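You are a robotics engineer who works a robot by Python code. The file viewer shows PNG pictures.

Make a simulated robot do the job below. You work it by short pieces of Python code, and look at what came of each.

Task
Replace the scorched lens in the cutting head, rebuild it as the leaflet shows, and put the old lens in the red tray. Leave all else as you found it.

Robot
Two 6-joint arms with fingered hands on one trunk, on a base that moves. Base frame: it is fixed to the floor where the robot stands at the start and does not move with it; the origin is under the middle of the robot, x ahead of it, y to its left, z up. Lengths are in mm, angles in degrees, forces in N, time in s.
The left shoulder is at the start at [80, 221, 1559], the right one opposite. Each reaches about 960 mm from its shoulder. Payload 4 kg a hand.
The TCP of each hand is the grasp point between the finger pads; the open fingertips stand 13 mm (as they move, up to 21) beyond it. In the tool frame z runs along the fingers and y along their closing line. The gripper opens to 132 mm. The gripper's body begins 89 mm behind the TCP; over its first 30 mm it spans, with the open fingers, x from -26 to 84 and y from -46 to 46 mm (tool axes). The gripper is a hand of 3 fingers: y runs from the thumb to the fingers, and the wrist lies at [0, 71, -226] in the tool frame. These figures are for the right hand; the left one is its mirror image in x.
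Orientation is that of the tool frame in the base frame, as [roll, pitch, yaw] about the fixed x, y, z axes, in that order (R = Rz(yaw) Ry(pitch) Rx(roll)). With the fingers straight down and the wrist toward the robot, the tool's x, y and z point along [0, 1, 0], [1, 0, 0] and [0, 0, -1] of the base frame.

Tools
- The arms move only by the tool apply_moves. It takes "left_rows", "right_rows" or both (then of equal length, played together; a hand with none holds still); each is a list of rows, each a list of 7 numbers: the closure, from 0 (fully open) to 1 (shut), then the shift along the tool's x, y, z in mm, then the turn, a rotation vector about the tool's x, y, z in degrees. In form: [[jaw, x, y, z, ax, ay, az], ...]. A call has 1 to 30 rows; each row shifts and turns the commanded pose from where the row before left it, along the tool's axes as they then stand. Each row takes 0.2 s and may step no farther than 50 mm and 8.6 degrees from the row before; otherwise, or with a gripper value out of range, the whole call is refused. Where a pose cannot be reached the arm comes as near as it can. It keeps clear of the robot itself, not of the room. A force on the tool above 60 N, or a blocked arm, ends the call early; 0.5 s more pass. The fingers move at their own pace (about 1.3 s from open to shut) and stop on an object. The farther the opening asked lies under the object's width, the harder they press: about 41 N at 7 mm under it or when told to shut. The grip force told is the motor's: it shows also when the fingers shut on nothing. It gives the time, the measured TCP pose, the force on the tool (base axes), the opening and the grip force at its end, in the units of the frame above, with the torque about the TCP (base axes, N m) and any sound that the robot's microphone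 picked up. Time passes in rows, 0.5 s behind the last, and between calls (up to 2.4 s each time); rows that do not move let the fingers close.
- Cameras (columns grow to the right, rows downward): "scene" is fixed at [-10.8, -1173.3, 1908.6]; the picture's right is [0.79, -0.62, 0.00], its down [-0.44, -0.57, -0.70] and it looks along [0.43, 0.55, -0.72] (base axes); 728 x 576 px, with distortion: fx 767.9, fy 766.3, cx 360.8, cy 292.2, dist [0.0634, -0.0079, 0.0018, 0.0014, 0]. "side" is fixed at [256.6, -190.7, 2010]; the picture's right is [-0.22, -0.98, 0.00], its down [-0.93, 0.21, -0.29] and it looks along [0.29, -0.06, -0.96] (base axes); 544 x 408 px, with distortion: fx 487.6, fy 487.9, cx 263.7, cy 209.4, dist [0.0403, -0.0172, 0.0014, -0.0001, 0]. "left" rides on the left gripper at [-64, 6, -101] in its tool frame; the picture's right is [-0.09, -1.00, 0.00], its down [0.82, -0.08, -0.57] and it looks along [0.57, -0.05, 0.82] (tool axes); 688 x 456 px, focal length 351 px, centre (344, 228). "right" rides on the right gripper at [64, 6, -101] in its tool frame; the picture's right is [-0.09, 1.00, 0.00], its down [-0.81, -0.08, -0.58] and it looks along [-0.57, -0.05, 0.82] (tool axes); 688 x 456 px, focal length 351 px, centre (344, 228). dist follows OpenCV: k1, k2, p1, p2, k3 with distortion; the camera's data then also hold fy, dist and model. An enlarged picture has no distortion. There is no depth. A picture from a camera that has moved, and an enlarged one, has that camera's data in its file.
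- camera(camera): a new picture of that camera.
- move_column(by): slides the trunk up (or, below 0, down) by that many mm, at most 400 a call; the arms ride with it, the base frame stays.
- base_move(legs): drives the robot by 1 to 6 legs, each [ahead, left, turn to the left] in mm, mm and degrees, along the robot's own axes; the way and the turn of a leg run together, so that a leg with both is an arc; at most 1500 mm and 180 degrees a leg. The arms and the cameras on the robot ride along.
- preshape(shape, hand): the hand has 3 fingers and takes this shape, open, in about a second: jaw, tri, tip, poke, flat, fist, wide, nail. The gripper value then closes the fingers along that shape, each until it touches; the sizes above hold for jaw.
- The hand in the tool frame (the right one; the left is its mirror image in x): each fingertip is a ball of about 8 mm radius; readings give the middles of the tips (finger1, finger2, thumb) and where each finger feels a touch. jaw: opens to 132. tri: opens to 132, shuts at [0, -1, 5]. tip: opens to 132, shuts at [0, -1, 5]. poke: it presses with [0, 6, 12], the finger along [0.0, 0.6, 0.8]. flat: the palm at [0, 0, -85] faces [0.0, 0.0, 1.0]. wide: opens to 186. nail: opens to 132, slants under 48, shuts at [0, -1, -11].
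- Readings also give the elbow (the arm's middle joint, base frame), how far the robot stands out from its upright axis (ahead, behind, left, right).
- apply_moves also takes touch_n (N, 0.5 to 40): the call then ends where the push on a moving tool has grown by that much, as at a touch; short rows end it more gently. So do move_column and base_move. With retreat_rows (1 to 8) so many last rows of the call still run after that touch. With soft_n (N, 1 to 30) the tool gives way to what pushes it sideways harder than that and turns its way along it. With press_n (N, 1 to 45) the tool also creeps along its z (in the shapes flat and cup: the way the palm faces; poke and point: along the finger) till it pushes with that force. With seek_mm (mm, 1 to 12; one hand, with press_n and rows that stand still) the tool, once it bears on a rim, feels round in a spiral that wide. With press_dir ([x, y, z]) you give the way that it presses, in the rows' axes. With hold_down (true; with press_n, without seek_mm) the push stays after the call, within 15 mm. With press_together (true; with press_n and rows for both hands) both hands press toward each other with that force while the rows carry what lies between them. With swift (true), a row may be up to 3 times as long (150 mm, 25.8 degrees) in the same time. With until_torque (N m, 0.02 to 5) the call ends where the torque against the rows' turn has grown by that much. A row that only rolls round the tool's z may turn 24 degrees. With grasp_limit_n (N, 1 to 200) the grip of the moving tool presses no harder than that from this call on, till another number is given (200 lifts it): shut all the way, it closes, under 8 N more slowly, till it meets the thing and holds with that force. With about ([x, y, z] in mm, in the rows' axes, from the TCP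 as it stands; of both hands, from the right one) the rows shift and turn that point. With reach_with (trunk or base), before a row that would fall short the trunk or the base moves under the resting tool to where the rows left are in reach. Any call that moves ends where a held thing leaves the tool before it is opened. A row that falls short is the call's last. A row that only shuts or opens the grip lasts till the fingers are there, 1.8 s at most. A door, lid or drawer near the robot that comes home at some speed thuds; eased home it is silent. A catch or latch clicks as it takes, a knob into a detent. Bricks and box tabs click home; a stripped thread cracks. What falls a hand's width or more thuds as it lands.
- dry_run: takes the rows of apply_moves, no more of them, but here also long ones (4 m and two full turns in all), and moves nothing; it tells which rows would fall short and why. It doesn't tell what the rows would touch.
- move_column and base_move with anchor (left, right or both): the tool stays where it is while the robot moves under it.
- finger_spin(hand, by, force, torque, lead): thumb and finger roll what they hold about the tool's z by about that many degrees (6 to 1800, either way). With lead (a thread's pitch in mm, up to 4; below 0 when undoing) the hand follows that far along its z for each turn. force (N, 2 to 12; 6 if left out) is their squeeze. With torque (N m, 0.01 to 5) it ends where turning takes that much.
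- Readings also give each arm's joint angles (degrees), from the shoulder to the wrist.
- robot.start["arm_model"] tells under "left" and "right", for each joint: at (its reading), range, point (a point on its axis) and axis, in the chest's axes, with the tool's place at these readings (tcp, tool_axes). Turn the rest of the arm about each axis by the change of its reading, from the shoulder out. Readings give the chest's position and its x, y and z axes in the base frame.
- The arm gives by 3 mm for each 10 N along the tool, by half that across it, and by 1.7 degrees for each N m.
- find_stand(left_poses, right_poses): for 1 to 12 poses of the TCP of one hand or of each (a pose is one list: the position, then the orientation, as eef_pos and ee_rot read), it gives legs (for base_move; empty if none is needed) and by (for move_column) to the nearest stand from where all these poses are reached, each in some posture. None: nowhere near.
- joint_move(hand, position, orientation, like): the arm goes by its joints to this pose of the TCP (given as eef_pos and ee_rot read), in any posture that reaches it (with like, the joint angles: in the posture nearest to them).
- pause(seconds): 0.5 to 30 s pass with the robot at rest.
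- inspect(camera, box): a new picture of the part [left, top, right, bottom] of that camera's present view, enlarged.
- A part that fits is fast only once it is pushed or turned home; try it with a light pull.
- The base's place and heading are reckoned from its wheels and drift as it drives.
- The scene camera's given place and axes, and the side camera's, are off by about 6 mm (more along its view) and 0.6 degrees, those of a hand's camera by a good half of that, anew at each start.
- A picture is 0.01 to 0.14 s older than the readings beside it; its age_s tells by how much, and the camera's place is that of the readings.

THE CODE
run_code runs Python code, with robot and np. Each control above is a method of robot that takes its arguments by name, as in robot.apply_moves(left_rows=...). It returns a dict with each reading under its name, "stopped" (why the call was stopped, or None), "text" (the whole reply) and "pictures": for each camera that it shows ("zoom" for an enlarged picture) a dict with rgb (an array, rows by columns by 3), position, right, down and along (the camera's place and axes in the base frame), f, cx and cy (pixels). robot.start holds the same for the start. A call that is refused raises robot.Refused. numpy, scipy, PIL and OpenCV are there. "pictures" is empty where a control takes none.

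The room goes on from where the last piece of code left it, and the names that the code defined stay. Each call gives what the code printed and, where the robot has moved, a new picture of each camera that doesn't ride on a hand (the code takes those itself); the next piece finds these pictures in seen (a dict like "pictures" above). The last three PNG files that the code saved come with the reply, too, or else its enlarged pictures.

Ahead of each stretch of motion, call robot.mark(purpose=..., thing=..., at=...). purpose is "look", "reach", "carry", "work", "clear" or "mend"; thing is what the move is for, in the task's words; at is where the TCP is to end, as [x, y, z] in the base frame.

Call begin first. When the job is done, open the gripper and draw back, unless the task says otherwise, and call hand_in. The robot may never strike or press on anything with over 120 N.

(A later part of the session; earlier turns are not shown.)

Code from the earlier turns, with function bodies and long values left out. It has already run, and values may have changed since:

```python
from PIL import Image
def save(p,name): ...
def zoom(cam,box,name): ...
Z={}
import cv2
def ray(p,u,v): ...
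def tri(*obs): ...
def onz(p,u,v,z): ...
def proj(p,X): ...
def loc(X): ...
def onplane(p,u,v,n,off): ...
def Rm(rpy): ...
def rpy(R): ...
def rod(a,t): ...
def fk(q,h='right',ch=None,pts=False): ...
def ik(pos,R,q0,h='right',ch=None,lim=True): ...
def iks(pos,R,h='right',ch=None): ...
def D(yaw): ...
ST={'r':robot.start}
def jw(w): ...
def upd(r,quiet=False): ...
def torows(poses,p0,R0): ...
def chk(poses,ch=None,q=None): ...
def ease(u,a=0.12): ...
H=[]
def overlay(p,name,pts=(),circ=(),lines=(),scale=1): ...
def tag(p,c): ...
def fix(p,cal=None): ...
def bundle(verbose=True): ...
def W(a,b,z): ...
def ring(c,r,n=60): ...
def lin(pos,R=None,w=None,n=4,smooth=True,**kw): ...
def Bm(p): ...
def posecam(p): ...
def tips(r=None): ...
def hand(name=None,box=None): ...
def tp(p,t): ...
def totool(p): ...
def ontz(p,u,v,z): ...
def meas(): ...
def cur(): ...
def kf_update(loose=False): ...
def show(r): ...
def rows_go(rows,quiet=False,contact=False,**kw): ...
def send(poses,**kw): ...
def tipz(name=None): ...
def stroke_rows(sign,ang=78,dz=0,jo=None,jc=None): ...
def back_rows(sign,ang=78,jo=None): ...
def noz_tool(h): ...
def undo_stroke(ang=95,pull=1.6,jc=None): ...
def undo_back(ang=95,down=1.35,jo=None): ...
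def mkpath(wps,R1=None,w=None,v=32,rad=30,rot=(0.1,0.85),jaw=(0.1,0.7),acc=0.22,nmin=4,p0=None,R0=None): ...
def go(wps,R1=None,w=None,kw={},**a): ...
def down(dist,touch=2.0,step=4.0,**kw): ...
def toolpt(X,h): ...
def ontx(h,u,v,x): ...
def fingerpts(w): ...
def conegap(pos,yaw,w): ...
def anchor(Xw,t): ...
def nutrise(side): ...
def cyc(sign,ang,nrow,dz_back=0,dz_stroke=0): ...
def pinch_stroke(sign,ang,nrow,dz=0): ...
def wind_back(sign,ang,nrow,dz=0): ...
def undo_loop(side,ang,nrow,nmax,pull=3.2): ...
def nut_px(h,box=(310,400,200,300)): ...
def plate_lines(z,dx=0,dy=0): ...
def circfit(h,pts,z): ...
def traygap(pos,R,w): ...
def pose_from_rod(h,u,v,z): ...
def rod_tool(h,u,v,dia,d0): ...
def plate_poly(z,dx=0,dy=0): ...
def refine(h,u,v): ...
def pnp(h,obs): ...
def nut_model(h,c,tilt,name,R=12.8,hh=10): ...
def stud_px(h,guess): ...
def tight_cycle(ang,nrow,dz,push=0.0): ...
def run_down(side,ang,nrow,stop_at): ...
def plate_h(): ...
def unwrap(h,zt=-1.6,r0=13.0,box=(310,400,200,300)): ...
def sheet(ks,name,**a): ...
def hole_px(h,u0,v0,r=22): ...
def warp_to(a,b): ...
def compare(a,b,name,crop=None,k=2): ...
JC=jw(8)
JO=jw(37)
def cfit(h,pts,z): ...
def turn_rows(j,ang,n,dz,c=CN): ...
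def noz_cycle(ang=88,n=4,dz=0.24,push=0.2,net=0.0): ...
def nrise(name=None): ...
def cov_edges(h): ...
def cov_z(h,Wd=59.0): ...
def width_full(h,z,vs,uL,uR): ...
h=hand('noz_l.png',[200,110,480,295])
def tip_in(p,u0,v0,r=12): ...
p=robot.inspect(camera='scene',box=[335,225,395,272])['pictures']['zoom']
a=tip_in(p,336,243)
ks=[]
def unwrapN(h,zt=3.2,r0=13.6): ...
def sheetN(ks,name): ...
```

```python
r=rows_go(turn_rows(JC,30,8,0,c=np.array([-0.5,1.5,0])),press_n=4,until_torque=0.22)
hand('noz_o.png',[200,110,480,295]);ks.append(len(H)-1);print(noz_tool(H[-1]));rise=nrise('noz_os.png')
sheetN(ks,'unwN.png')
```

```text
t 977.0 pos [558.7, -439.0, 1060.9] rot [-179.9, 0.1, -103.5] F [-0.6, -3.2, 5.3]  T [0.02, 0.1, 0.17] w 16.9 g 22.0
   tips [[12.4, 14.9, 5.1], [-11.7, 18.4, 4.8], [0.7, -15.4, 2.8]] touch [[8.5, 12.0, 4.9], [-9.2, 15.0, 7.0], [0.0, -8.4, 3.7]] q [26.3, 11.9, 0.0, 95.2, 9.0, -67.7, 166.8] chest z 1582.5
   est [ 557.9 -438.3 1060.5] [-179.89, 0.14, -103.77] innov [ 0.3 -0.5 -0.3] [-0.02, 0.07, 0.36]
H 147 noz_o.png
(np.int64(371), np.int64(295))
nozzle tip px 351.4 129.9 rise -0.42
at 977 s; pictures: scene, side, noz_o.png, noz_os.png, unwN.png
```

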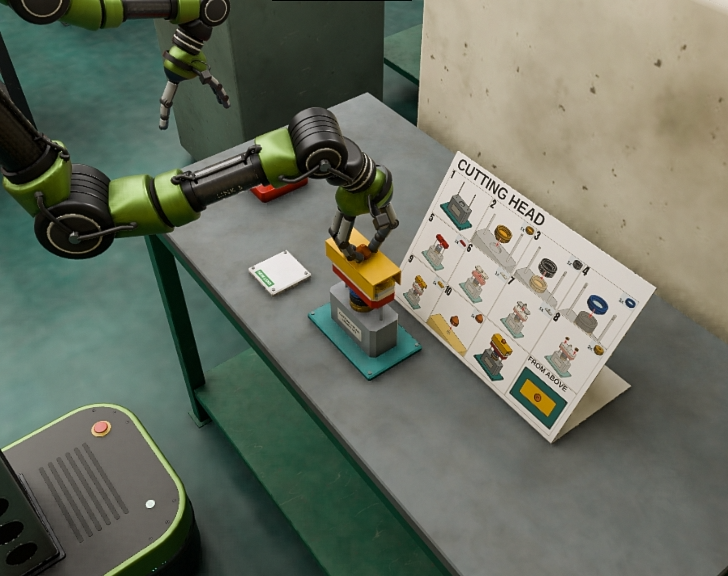

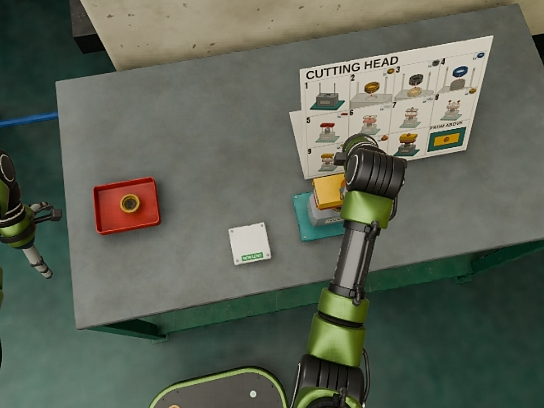

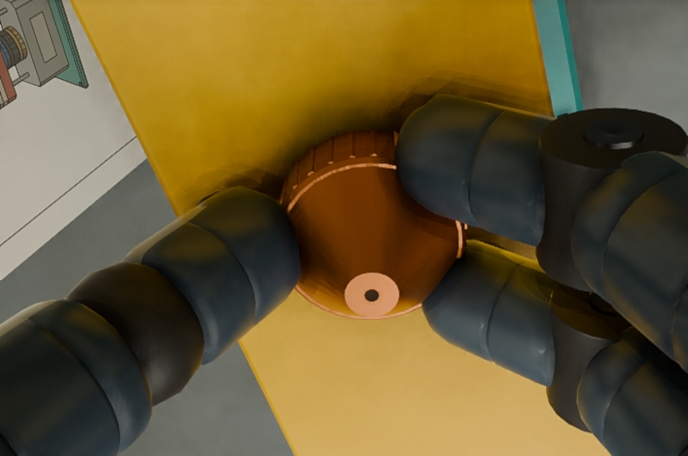

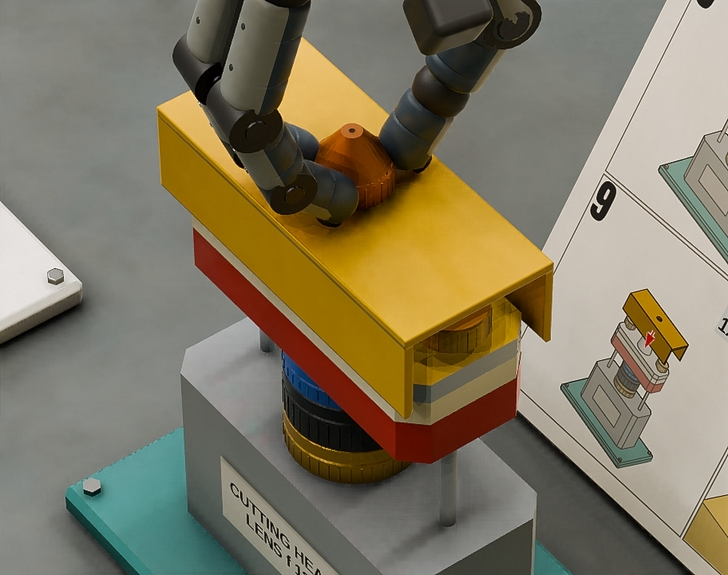

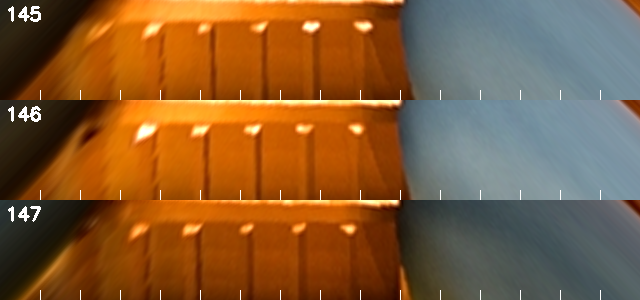

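```python
c_=np.array([-0.5,1.5,0])
rows=[[JO,0,0,0,0,0,0],[JO,-0.5,0.9,-2.2,0,0,-4]]+turn_rows(JO,-20,1,0,c_)+[[JO,0,0,1.4,0,0,-8]]
r=rows_go(rows,contact=True)
r=rows_go([[JC,0,0,0,0,0,0]],press_n=3,grasp_limit_n=24)
ks=[147];hand(None,[200,110,480,295]);ks.append(len(H)-1);print(noz_tool(H[-1]))
r=rows_go(turn_rows(JC,32,12,0,c_),press_n=5,until_torque=0.25)
hand('noz_p.png',[200,110,480,295]);ks.append(len(H)-1);print(noz_tool(H[-1]));rise=nrise('noz_ps.png')
sheetN(ks,'unwN.png')
```

```text
t 979.2 pos [558.5, -435.3, 1062.3] rot [-179.4, 0.1, -71.8] F [-0.3, -0.5, 2.1]  T [-0.03, 0.03, 0.0] w 38.6 g 0.0
   tips [[11.6, 26.7, 5.1], [-11.5, 26.8, 5.1], [0.1, -27.1, 4.1]] touch [[10.8, 27.0, 14.1], [-11.6, 25.2, 14.2], None] q [30.4, 14.4, 0.0, 91.7, 30.0, -78.1, 132.6] chest z 1582.5
   est [ 557.3 -437.  1061.3] [-179.83, 0.06, -71.77] innov [1.1 1.5 0.1] [0.18, -0.39, -0.0]
t 981.0 pos [557.3, -435.5, 1060.3] rot [-179.3, 0.0, -71.7] F [-0.6, 0.6, 3.5]  T [-0.02, 0.02, 0.11] w 23.1 g 23.3
   tips [[12.1, 17.9, 4.1], [-12.0, 17.3, 3.7], [-0.1, -15.9, 2.0]] touch [[8.4, 13.2, 5.6], [-8.9, 11.2, 3.6], [2.9, -10.1, 4.4]] q [30.3, 14.4, 0.0, 91.5, 30.0, -78.1, 132.4] chest z 1583.4
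   est [ 557.  -436.5 1060.7] [-179.75, 0.05, -71.76] innov [-0.6  1.  -1. ] [0.11, -0.43, 0.07]
H 148 None
(np.int64(366), np.int64(287))
t 985.2 pos [557.1, -438.9, 1060.2] rot [-179.5, 0.3, -103.5] F [-1.3, -3.7, 4.4]  T [-0.01, -0.08, 0.18] w 21.2 g 24.1
   tips [[12.4, 15.0, 3.6], [-12.2, 18.0, 4.3], [0.0, -14.5, 1.4]] touch [[7.8, 11.9, 3.7], [-7.7, 13.9, 5.0], [0.4, -9.8, 4.0]] q [26.5, 11.5, 0.0, 95.5, 9.5, -67.3, 166.5] chest z 1582.4
   est [ 556.4 -439.6 1060.2] [-179.75, 0.2, -103.7] innov [-0.6 -2.3 -0.9] [0.06, -0.34, 0.29]
H 149 noz_p.png
(np.int64(364), np.int64(299))
nozzle tip px 351.4 129.9 rise -0.41
at 985 s; pictures: scene, side, noz_p.png, noz_ps.png, unwN.png
```

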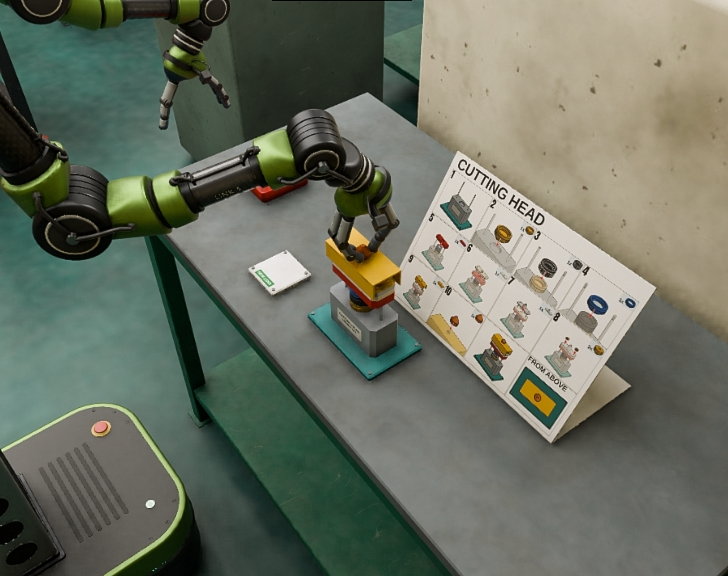

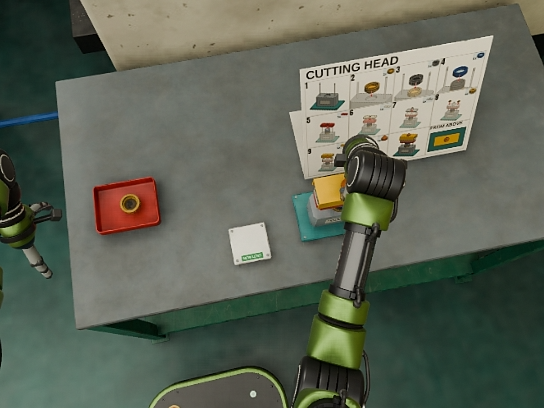

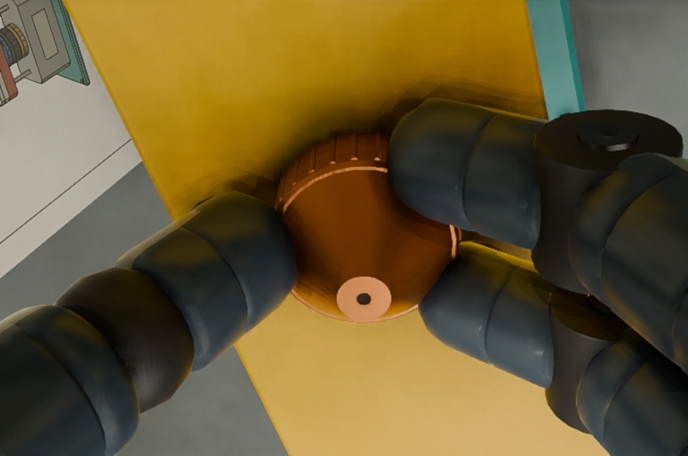

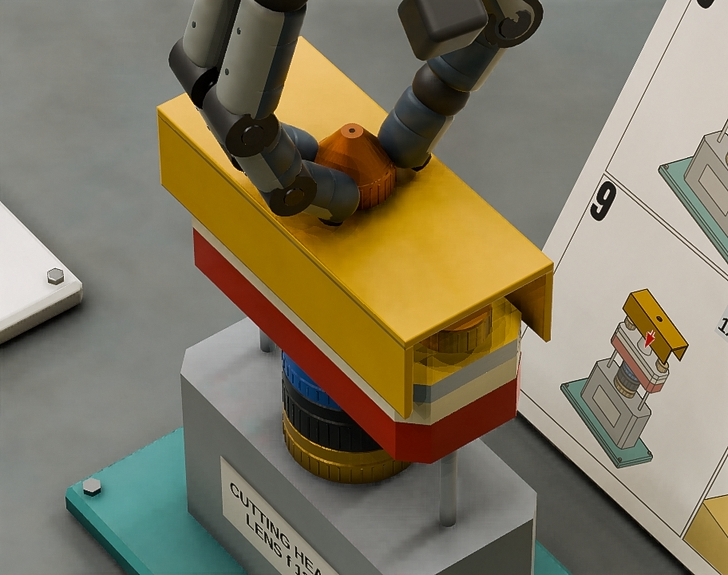

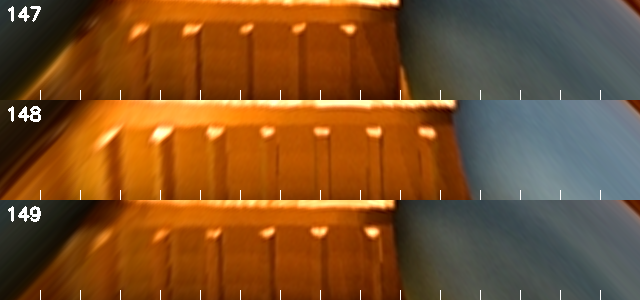

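```python
def reg(a,b,box):
    x0,y0,x1,y1=box;A=cv2.cvtColor(a,cv2.COLOR_RGB2GRAY).astype(np.float32);B=cv2.cvtColor(b,cv2.COLOR_RGB2GRAY).astype(np.float32)
    M=np.array([[1,0,x0],[0,1,y0]],np.float32)
    cc,M=cv2.findTransformECC(A[y0:y1,x0:x1].copy(),B,M,cv2.MOTION_TRANSLATION,(3,200,1e-7),None,3);return np.round([M[0,2]-x0,M[1,2]-y0,cc],3).tolist()
ld=lambda n:np.asarray(Image.open(n).convert('RGB'))
for a,b in [('noz_ks.png','noz_os.png'),('noz_os.png','noz_ps.png')]:
    print(a,b,'tip',reg(ld(a),ld(b),(334,116,372,145)),'fixed ref',reg(ld(a),ld(b),(75,470,110,505)))
print([tuple(np.round(tipz(),2)) for i in range(3)])
```

```text
noz_ks.png noz_os.png tip [-0.322, 0.429, 0.983] fixed ref [0.017, -0.025, 0.998]
noz_os.png noz_ps.png tip [0.054, 0.011, 0.999] fixed ref [-0.01, -0.027, 0.998]
nozzle tip px 351.4 129.9 rise -0.4
nozzle tip px 351.4 129.9 rise -0.41
nozzle tip px 351.4 129.9 rise -0.41
[(np.float64(351.41), np.float64(129.91)), (np.float64(351.42), np.float64(129.92)), (np.float64(351.41), np.float64(129.91))]
at 985 s; pictures: 1061_zoom.png, 1062_zoom.png, 1063_zoom.png
```

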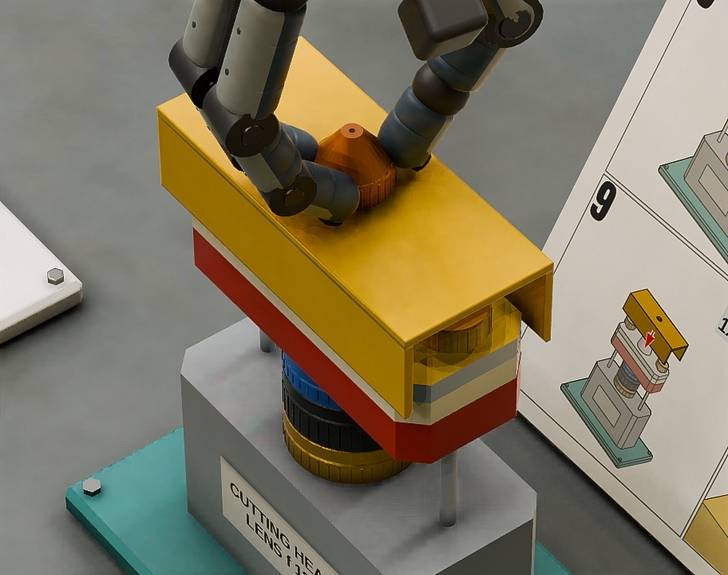

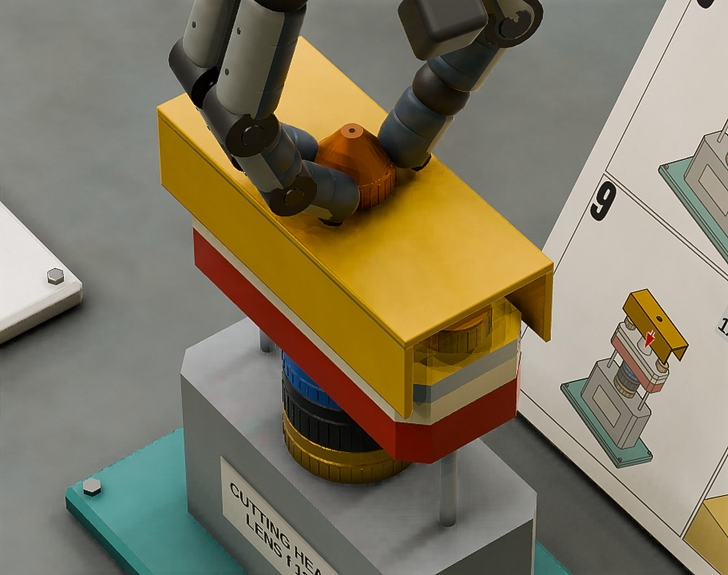

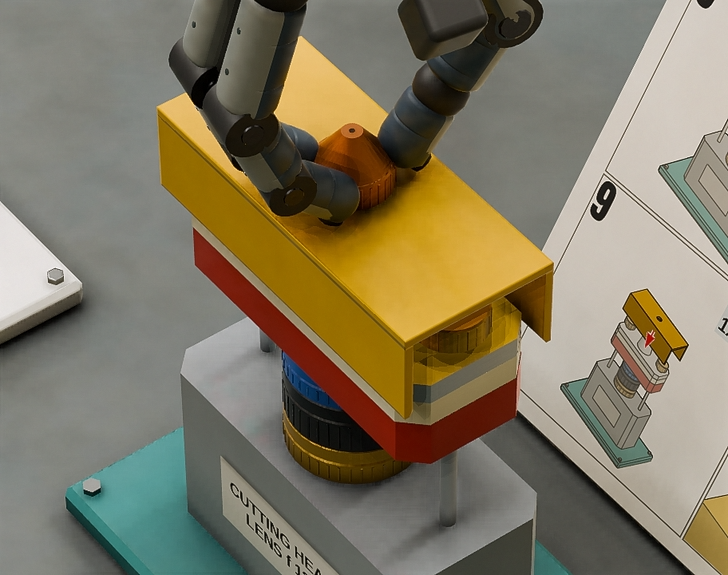

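```python
end=[380.,-470.,1140.]
robot.mark(purpose='clear',thing='copper nozzle and cutting head',at=end)
p0,_=cur()
poses=mkpath([[p0[0],p0[1],1135],end],D(-90),w=132,rad=[40],v=28,rot=(0.25,0.9),jaw=(0.15,0.9));print(chk(poses)[0],np.abs(chk(poses)[1]).max(0))
r=rows_go([[jw(40),0,0,0,0,0,0]],quiet=True)
r=go([[p0[0],p0[1],1135],end],D(-90),w=132,rad=[40],v=28,rot=(0.25,0.9),jaw=(0.15,0.9))
p=robot.inspect(camera='scene',box=[295,215,435,385])['pictures']['zoom'];ST['fin']=p
compare(Z['c_head'],p,'fin_cmp.png',(130,0,600,575),k=1.25)
q=robot.inspect(camera='side',box=[70,140,400,290])['pictures']['zoom'];save(q,'fin_top.png')
q=robot.inspect(camera='scene',box=[220,135,320,212])['pictures']['zoom'];save(q,'fin_tray.png')
```

```text
1.0522083775122435e-11 [ 47.4  13.8   0.  124.4  28.3  93.7 167.9]
t 990.5 pos [381.0, -467.9, 1137.4] rot [-179.7, 0.3, -90.5] F [-0.7, 0.3, 0.9]  T [-0.01, 0.0, 0.01] w 130.0 g 0.1
   tips [[12.2, 74.3, 5.5], [-12.0, 74.2, 4.3], [-0.2, -74.7, 3.7]] touch None q [47.6, -1.6, 0.0, 125.0, 28.5, -93.0, 142.3] chest z 1582.1
   est [ 380.1 -469.4 1139.2] [-179.94, 0.07, -90.12] innov [ 0.2  1.3 -2.1] [0.28, -0.25, -0.49]
at 991 s; pictures: scene, side, fin_cmp.png, fin_top.png, fin_tray.png
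```

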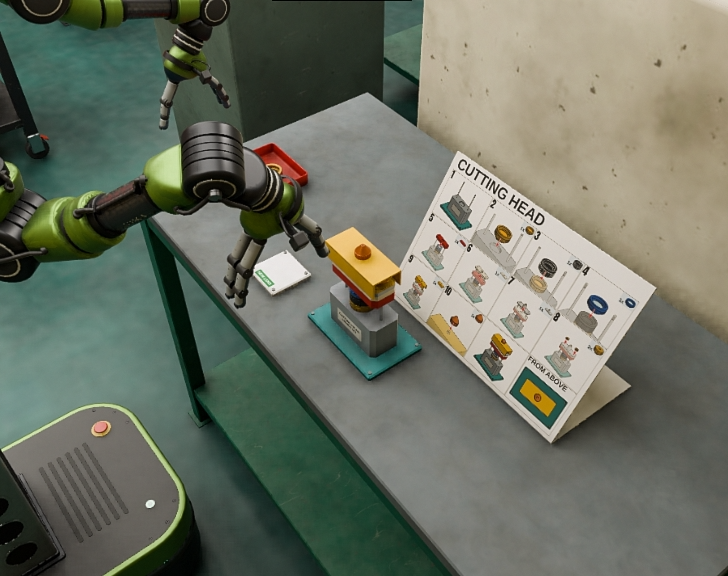

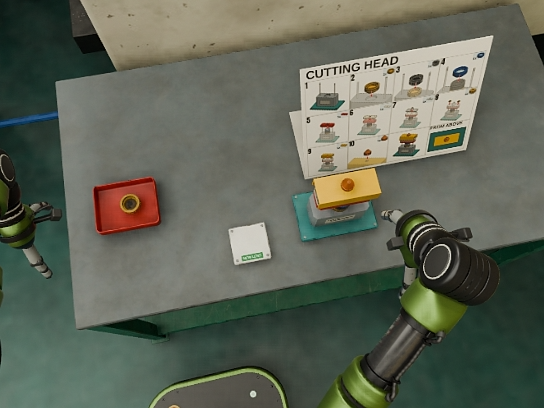

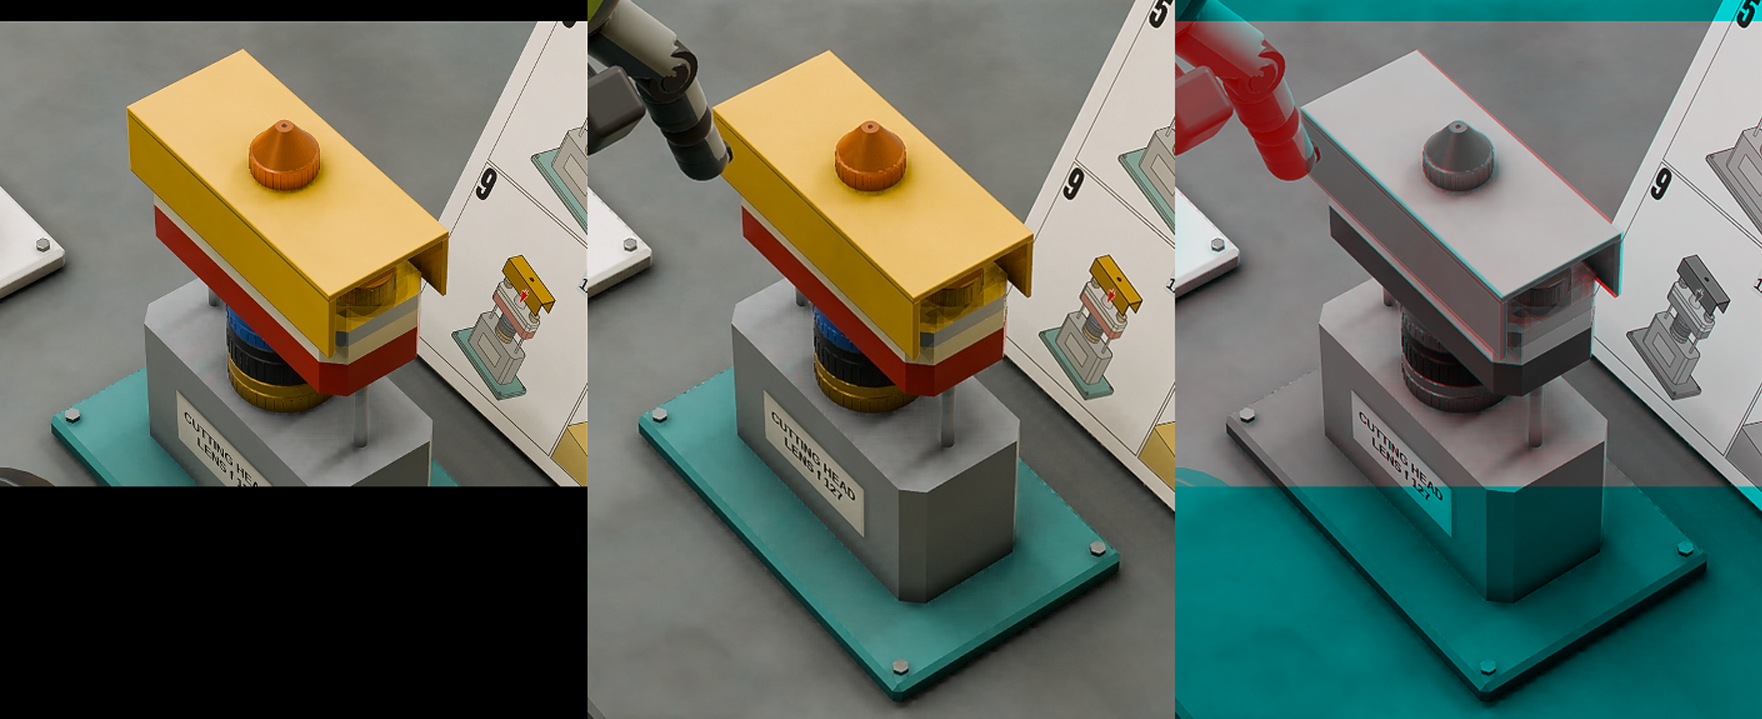

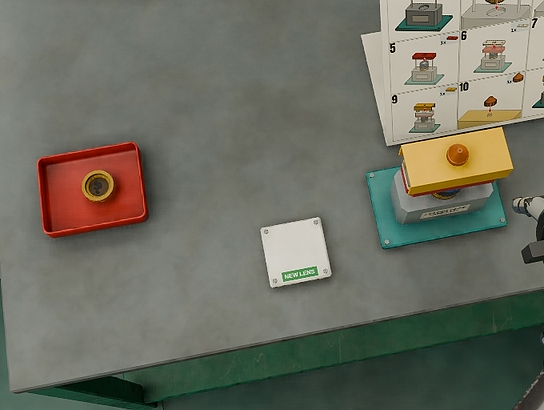

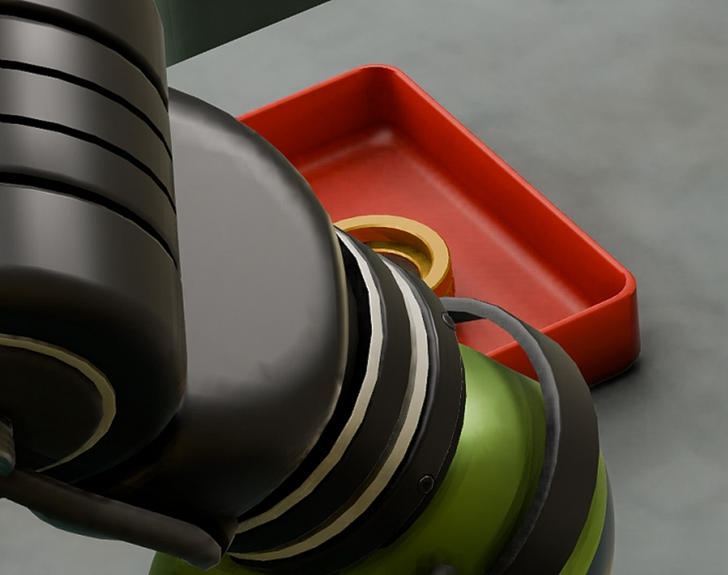

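Request:
hand_in()

```text
Handed in.
```

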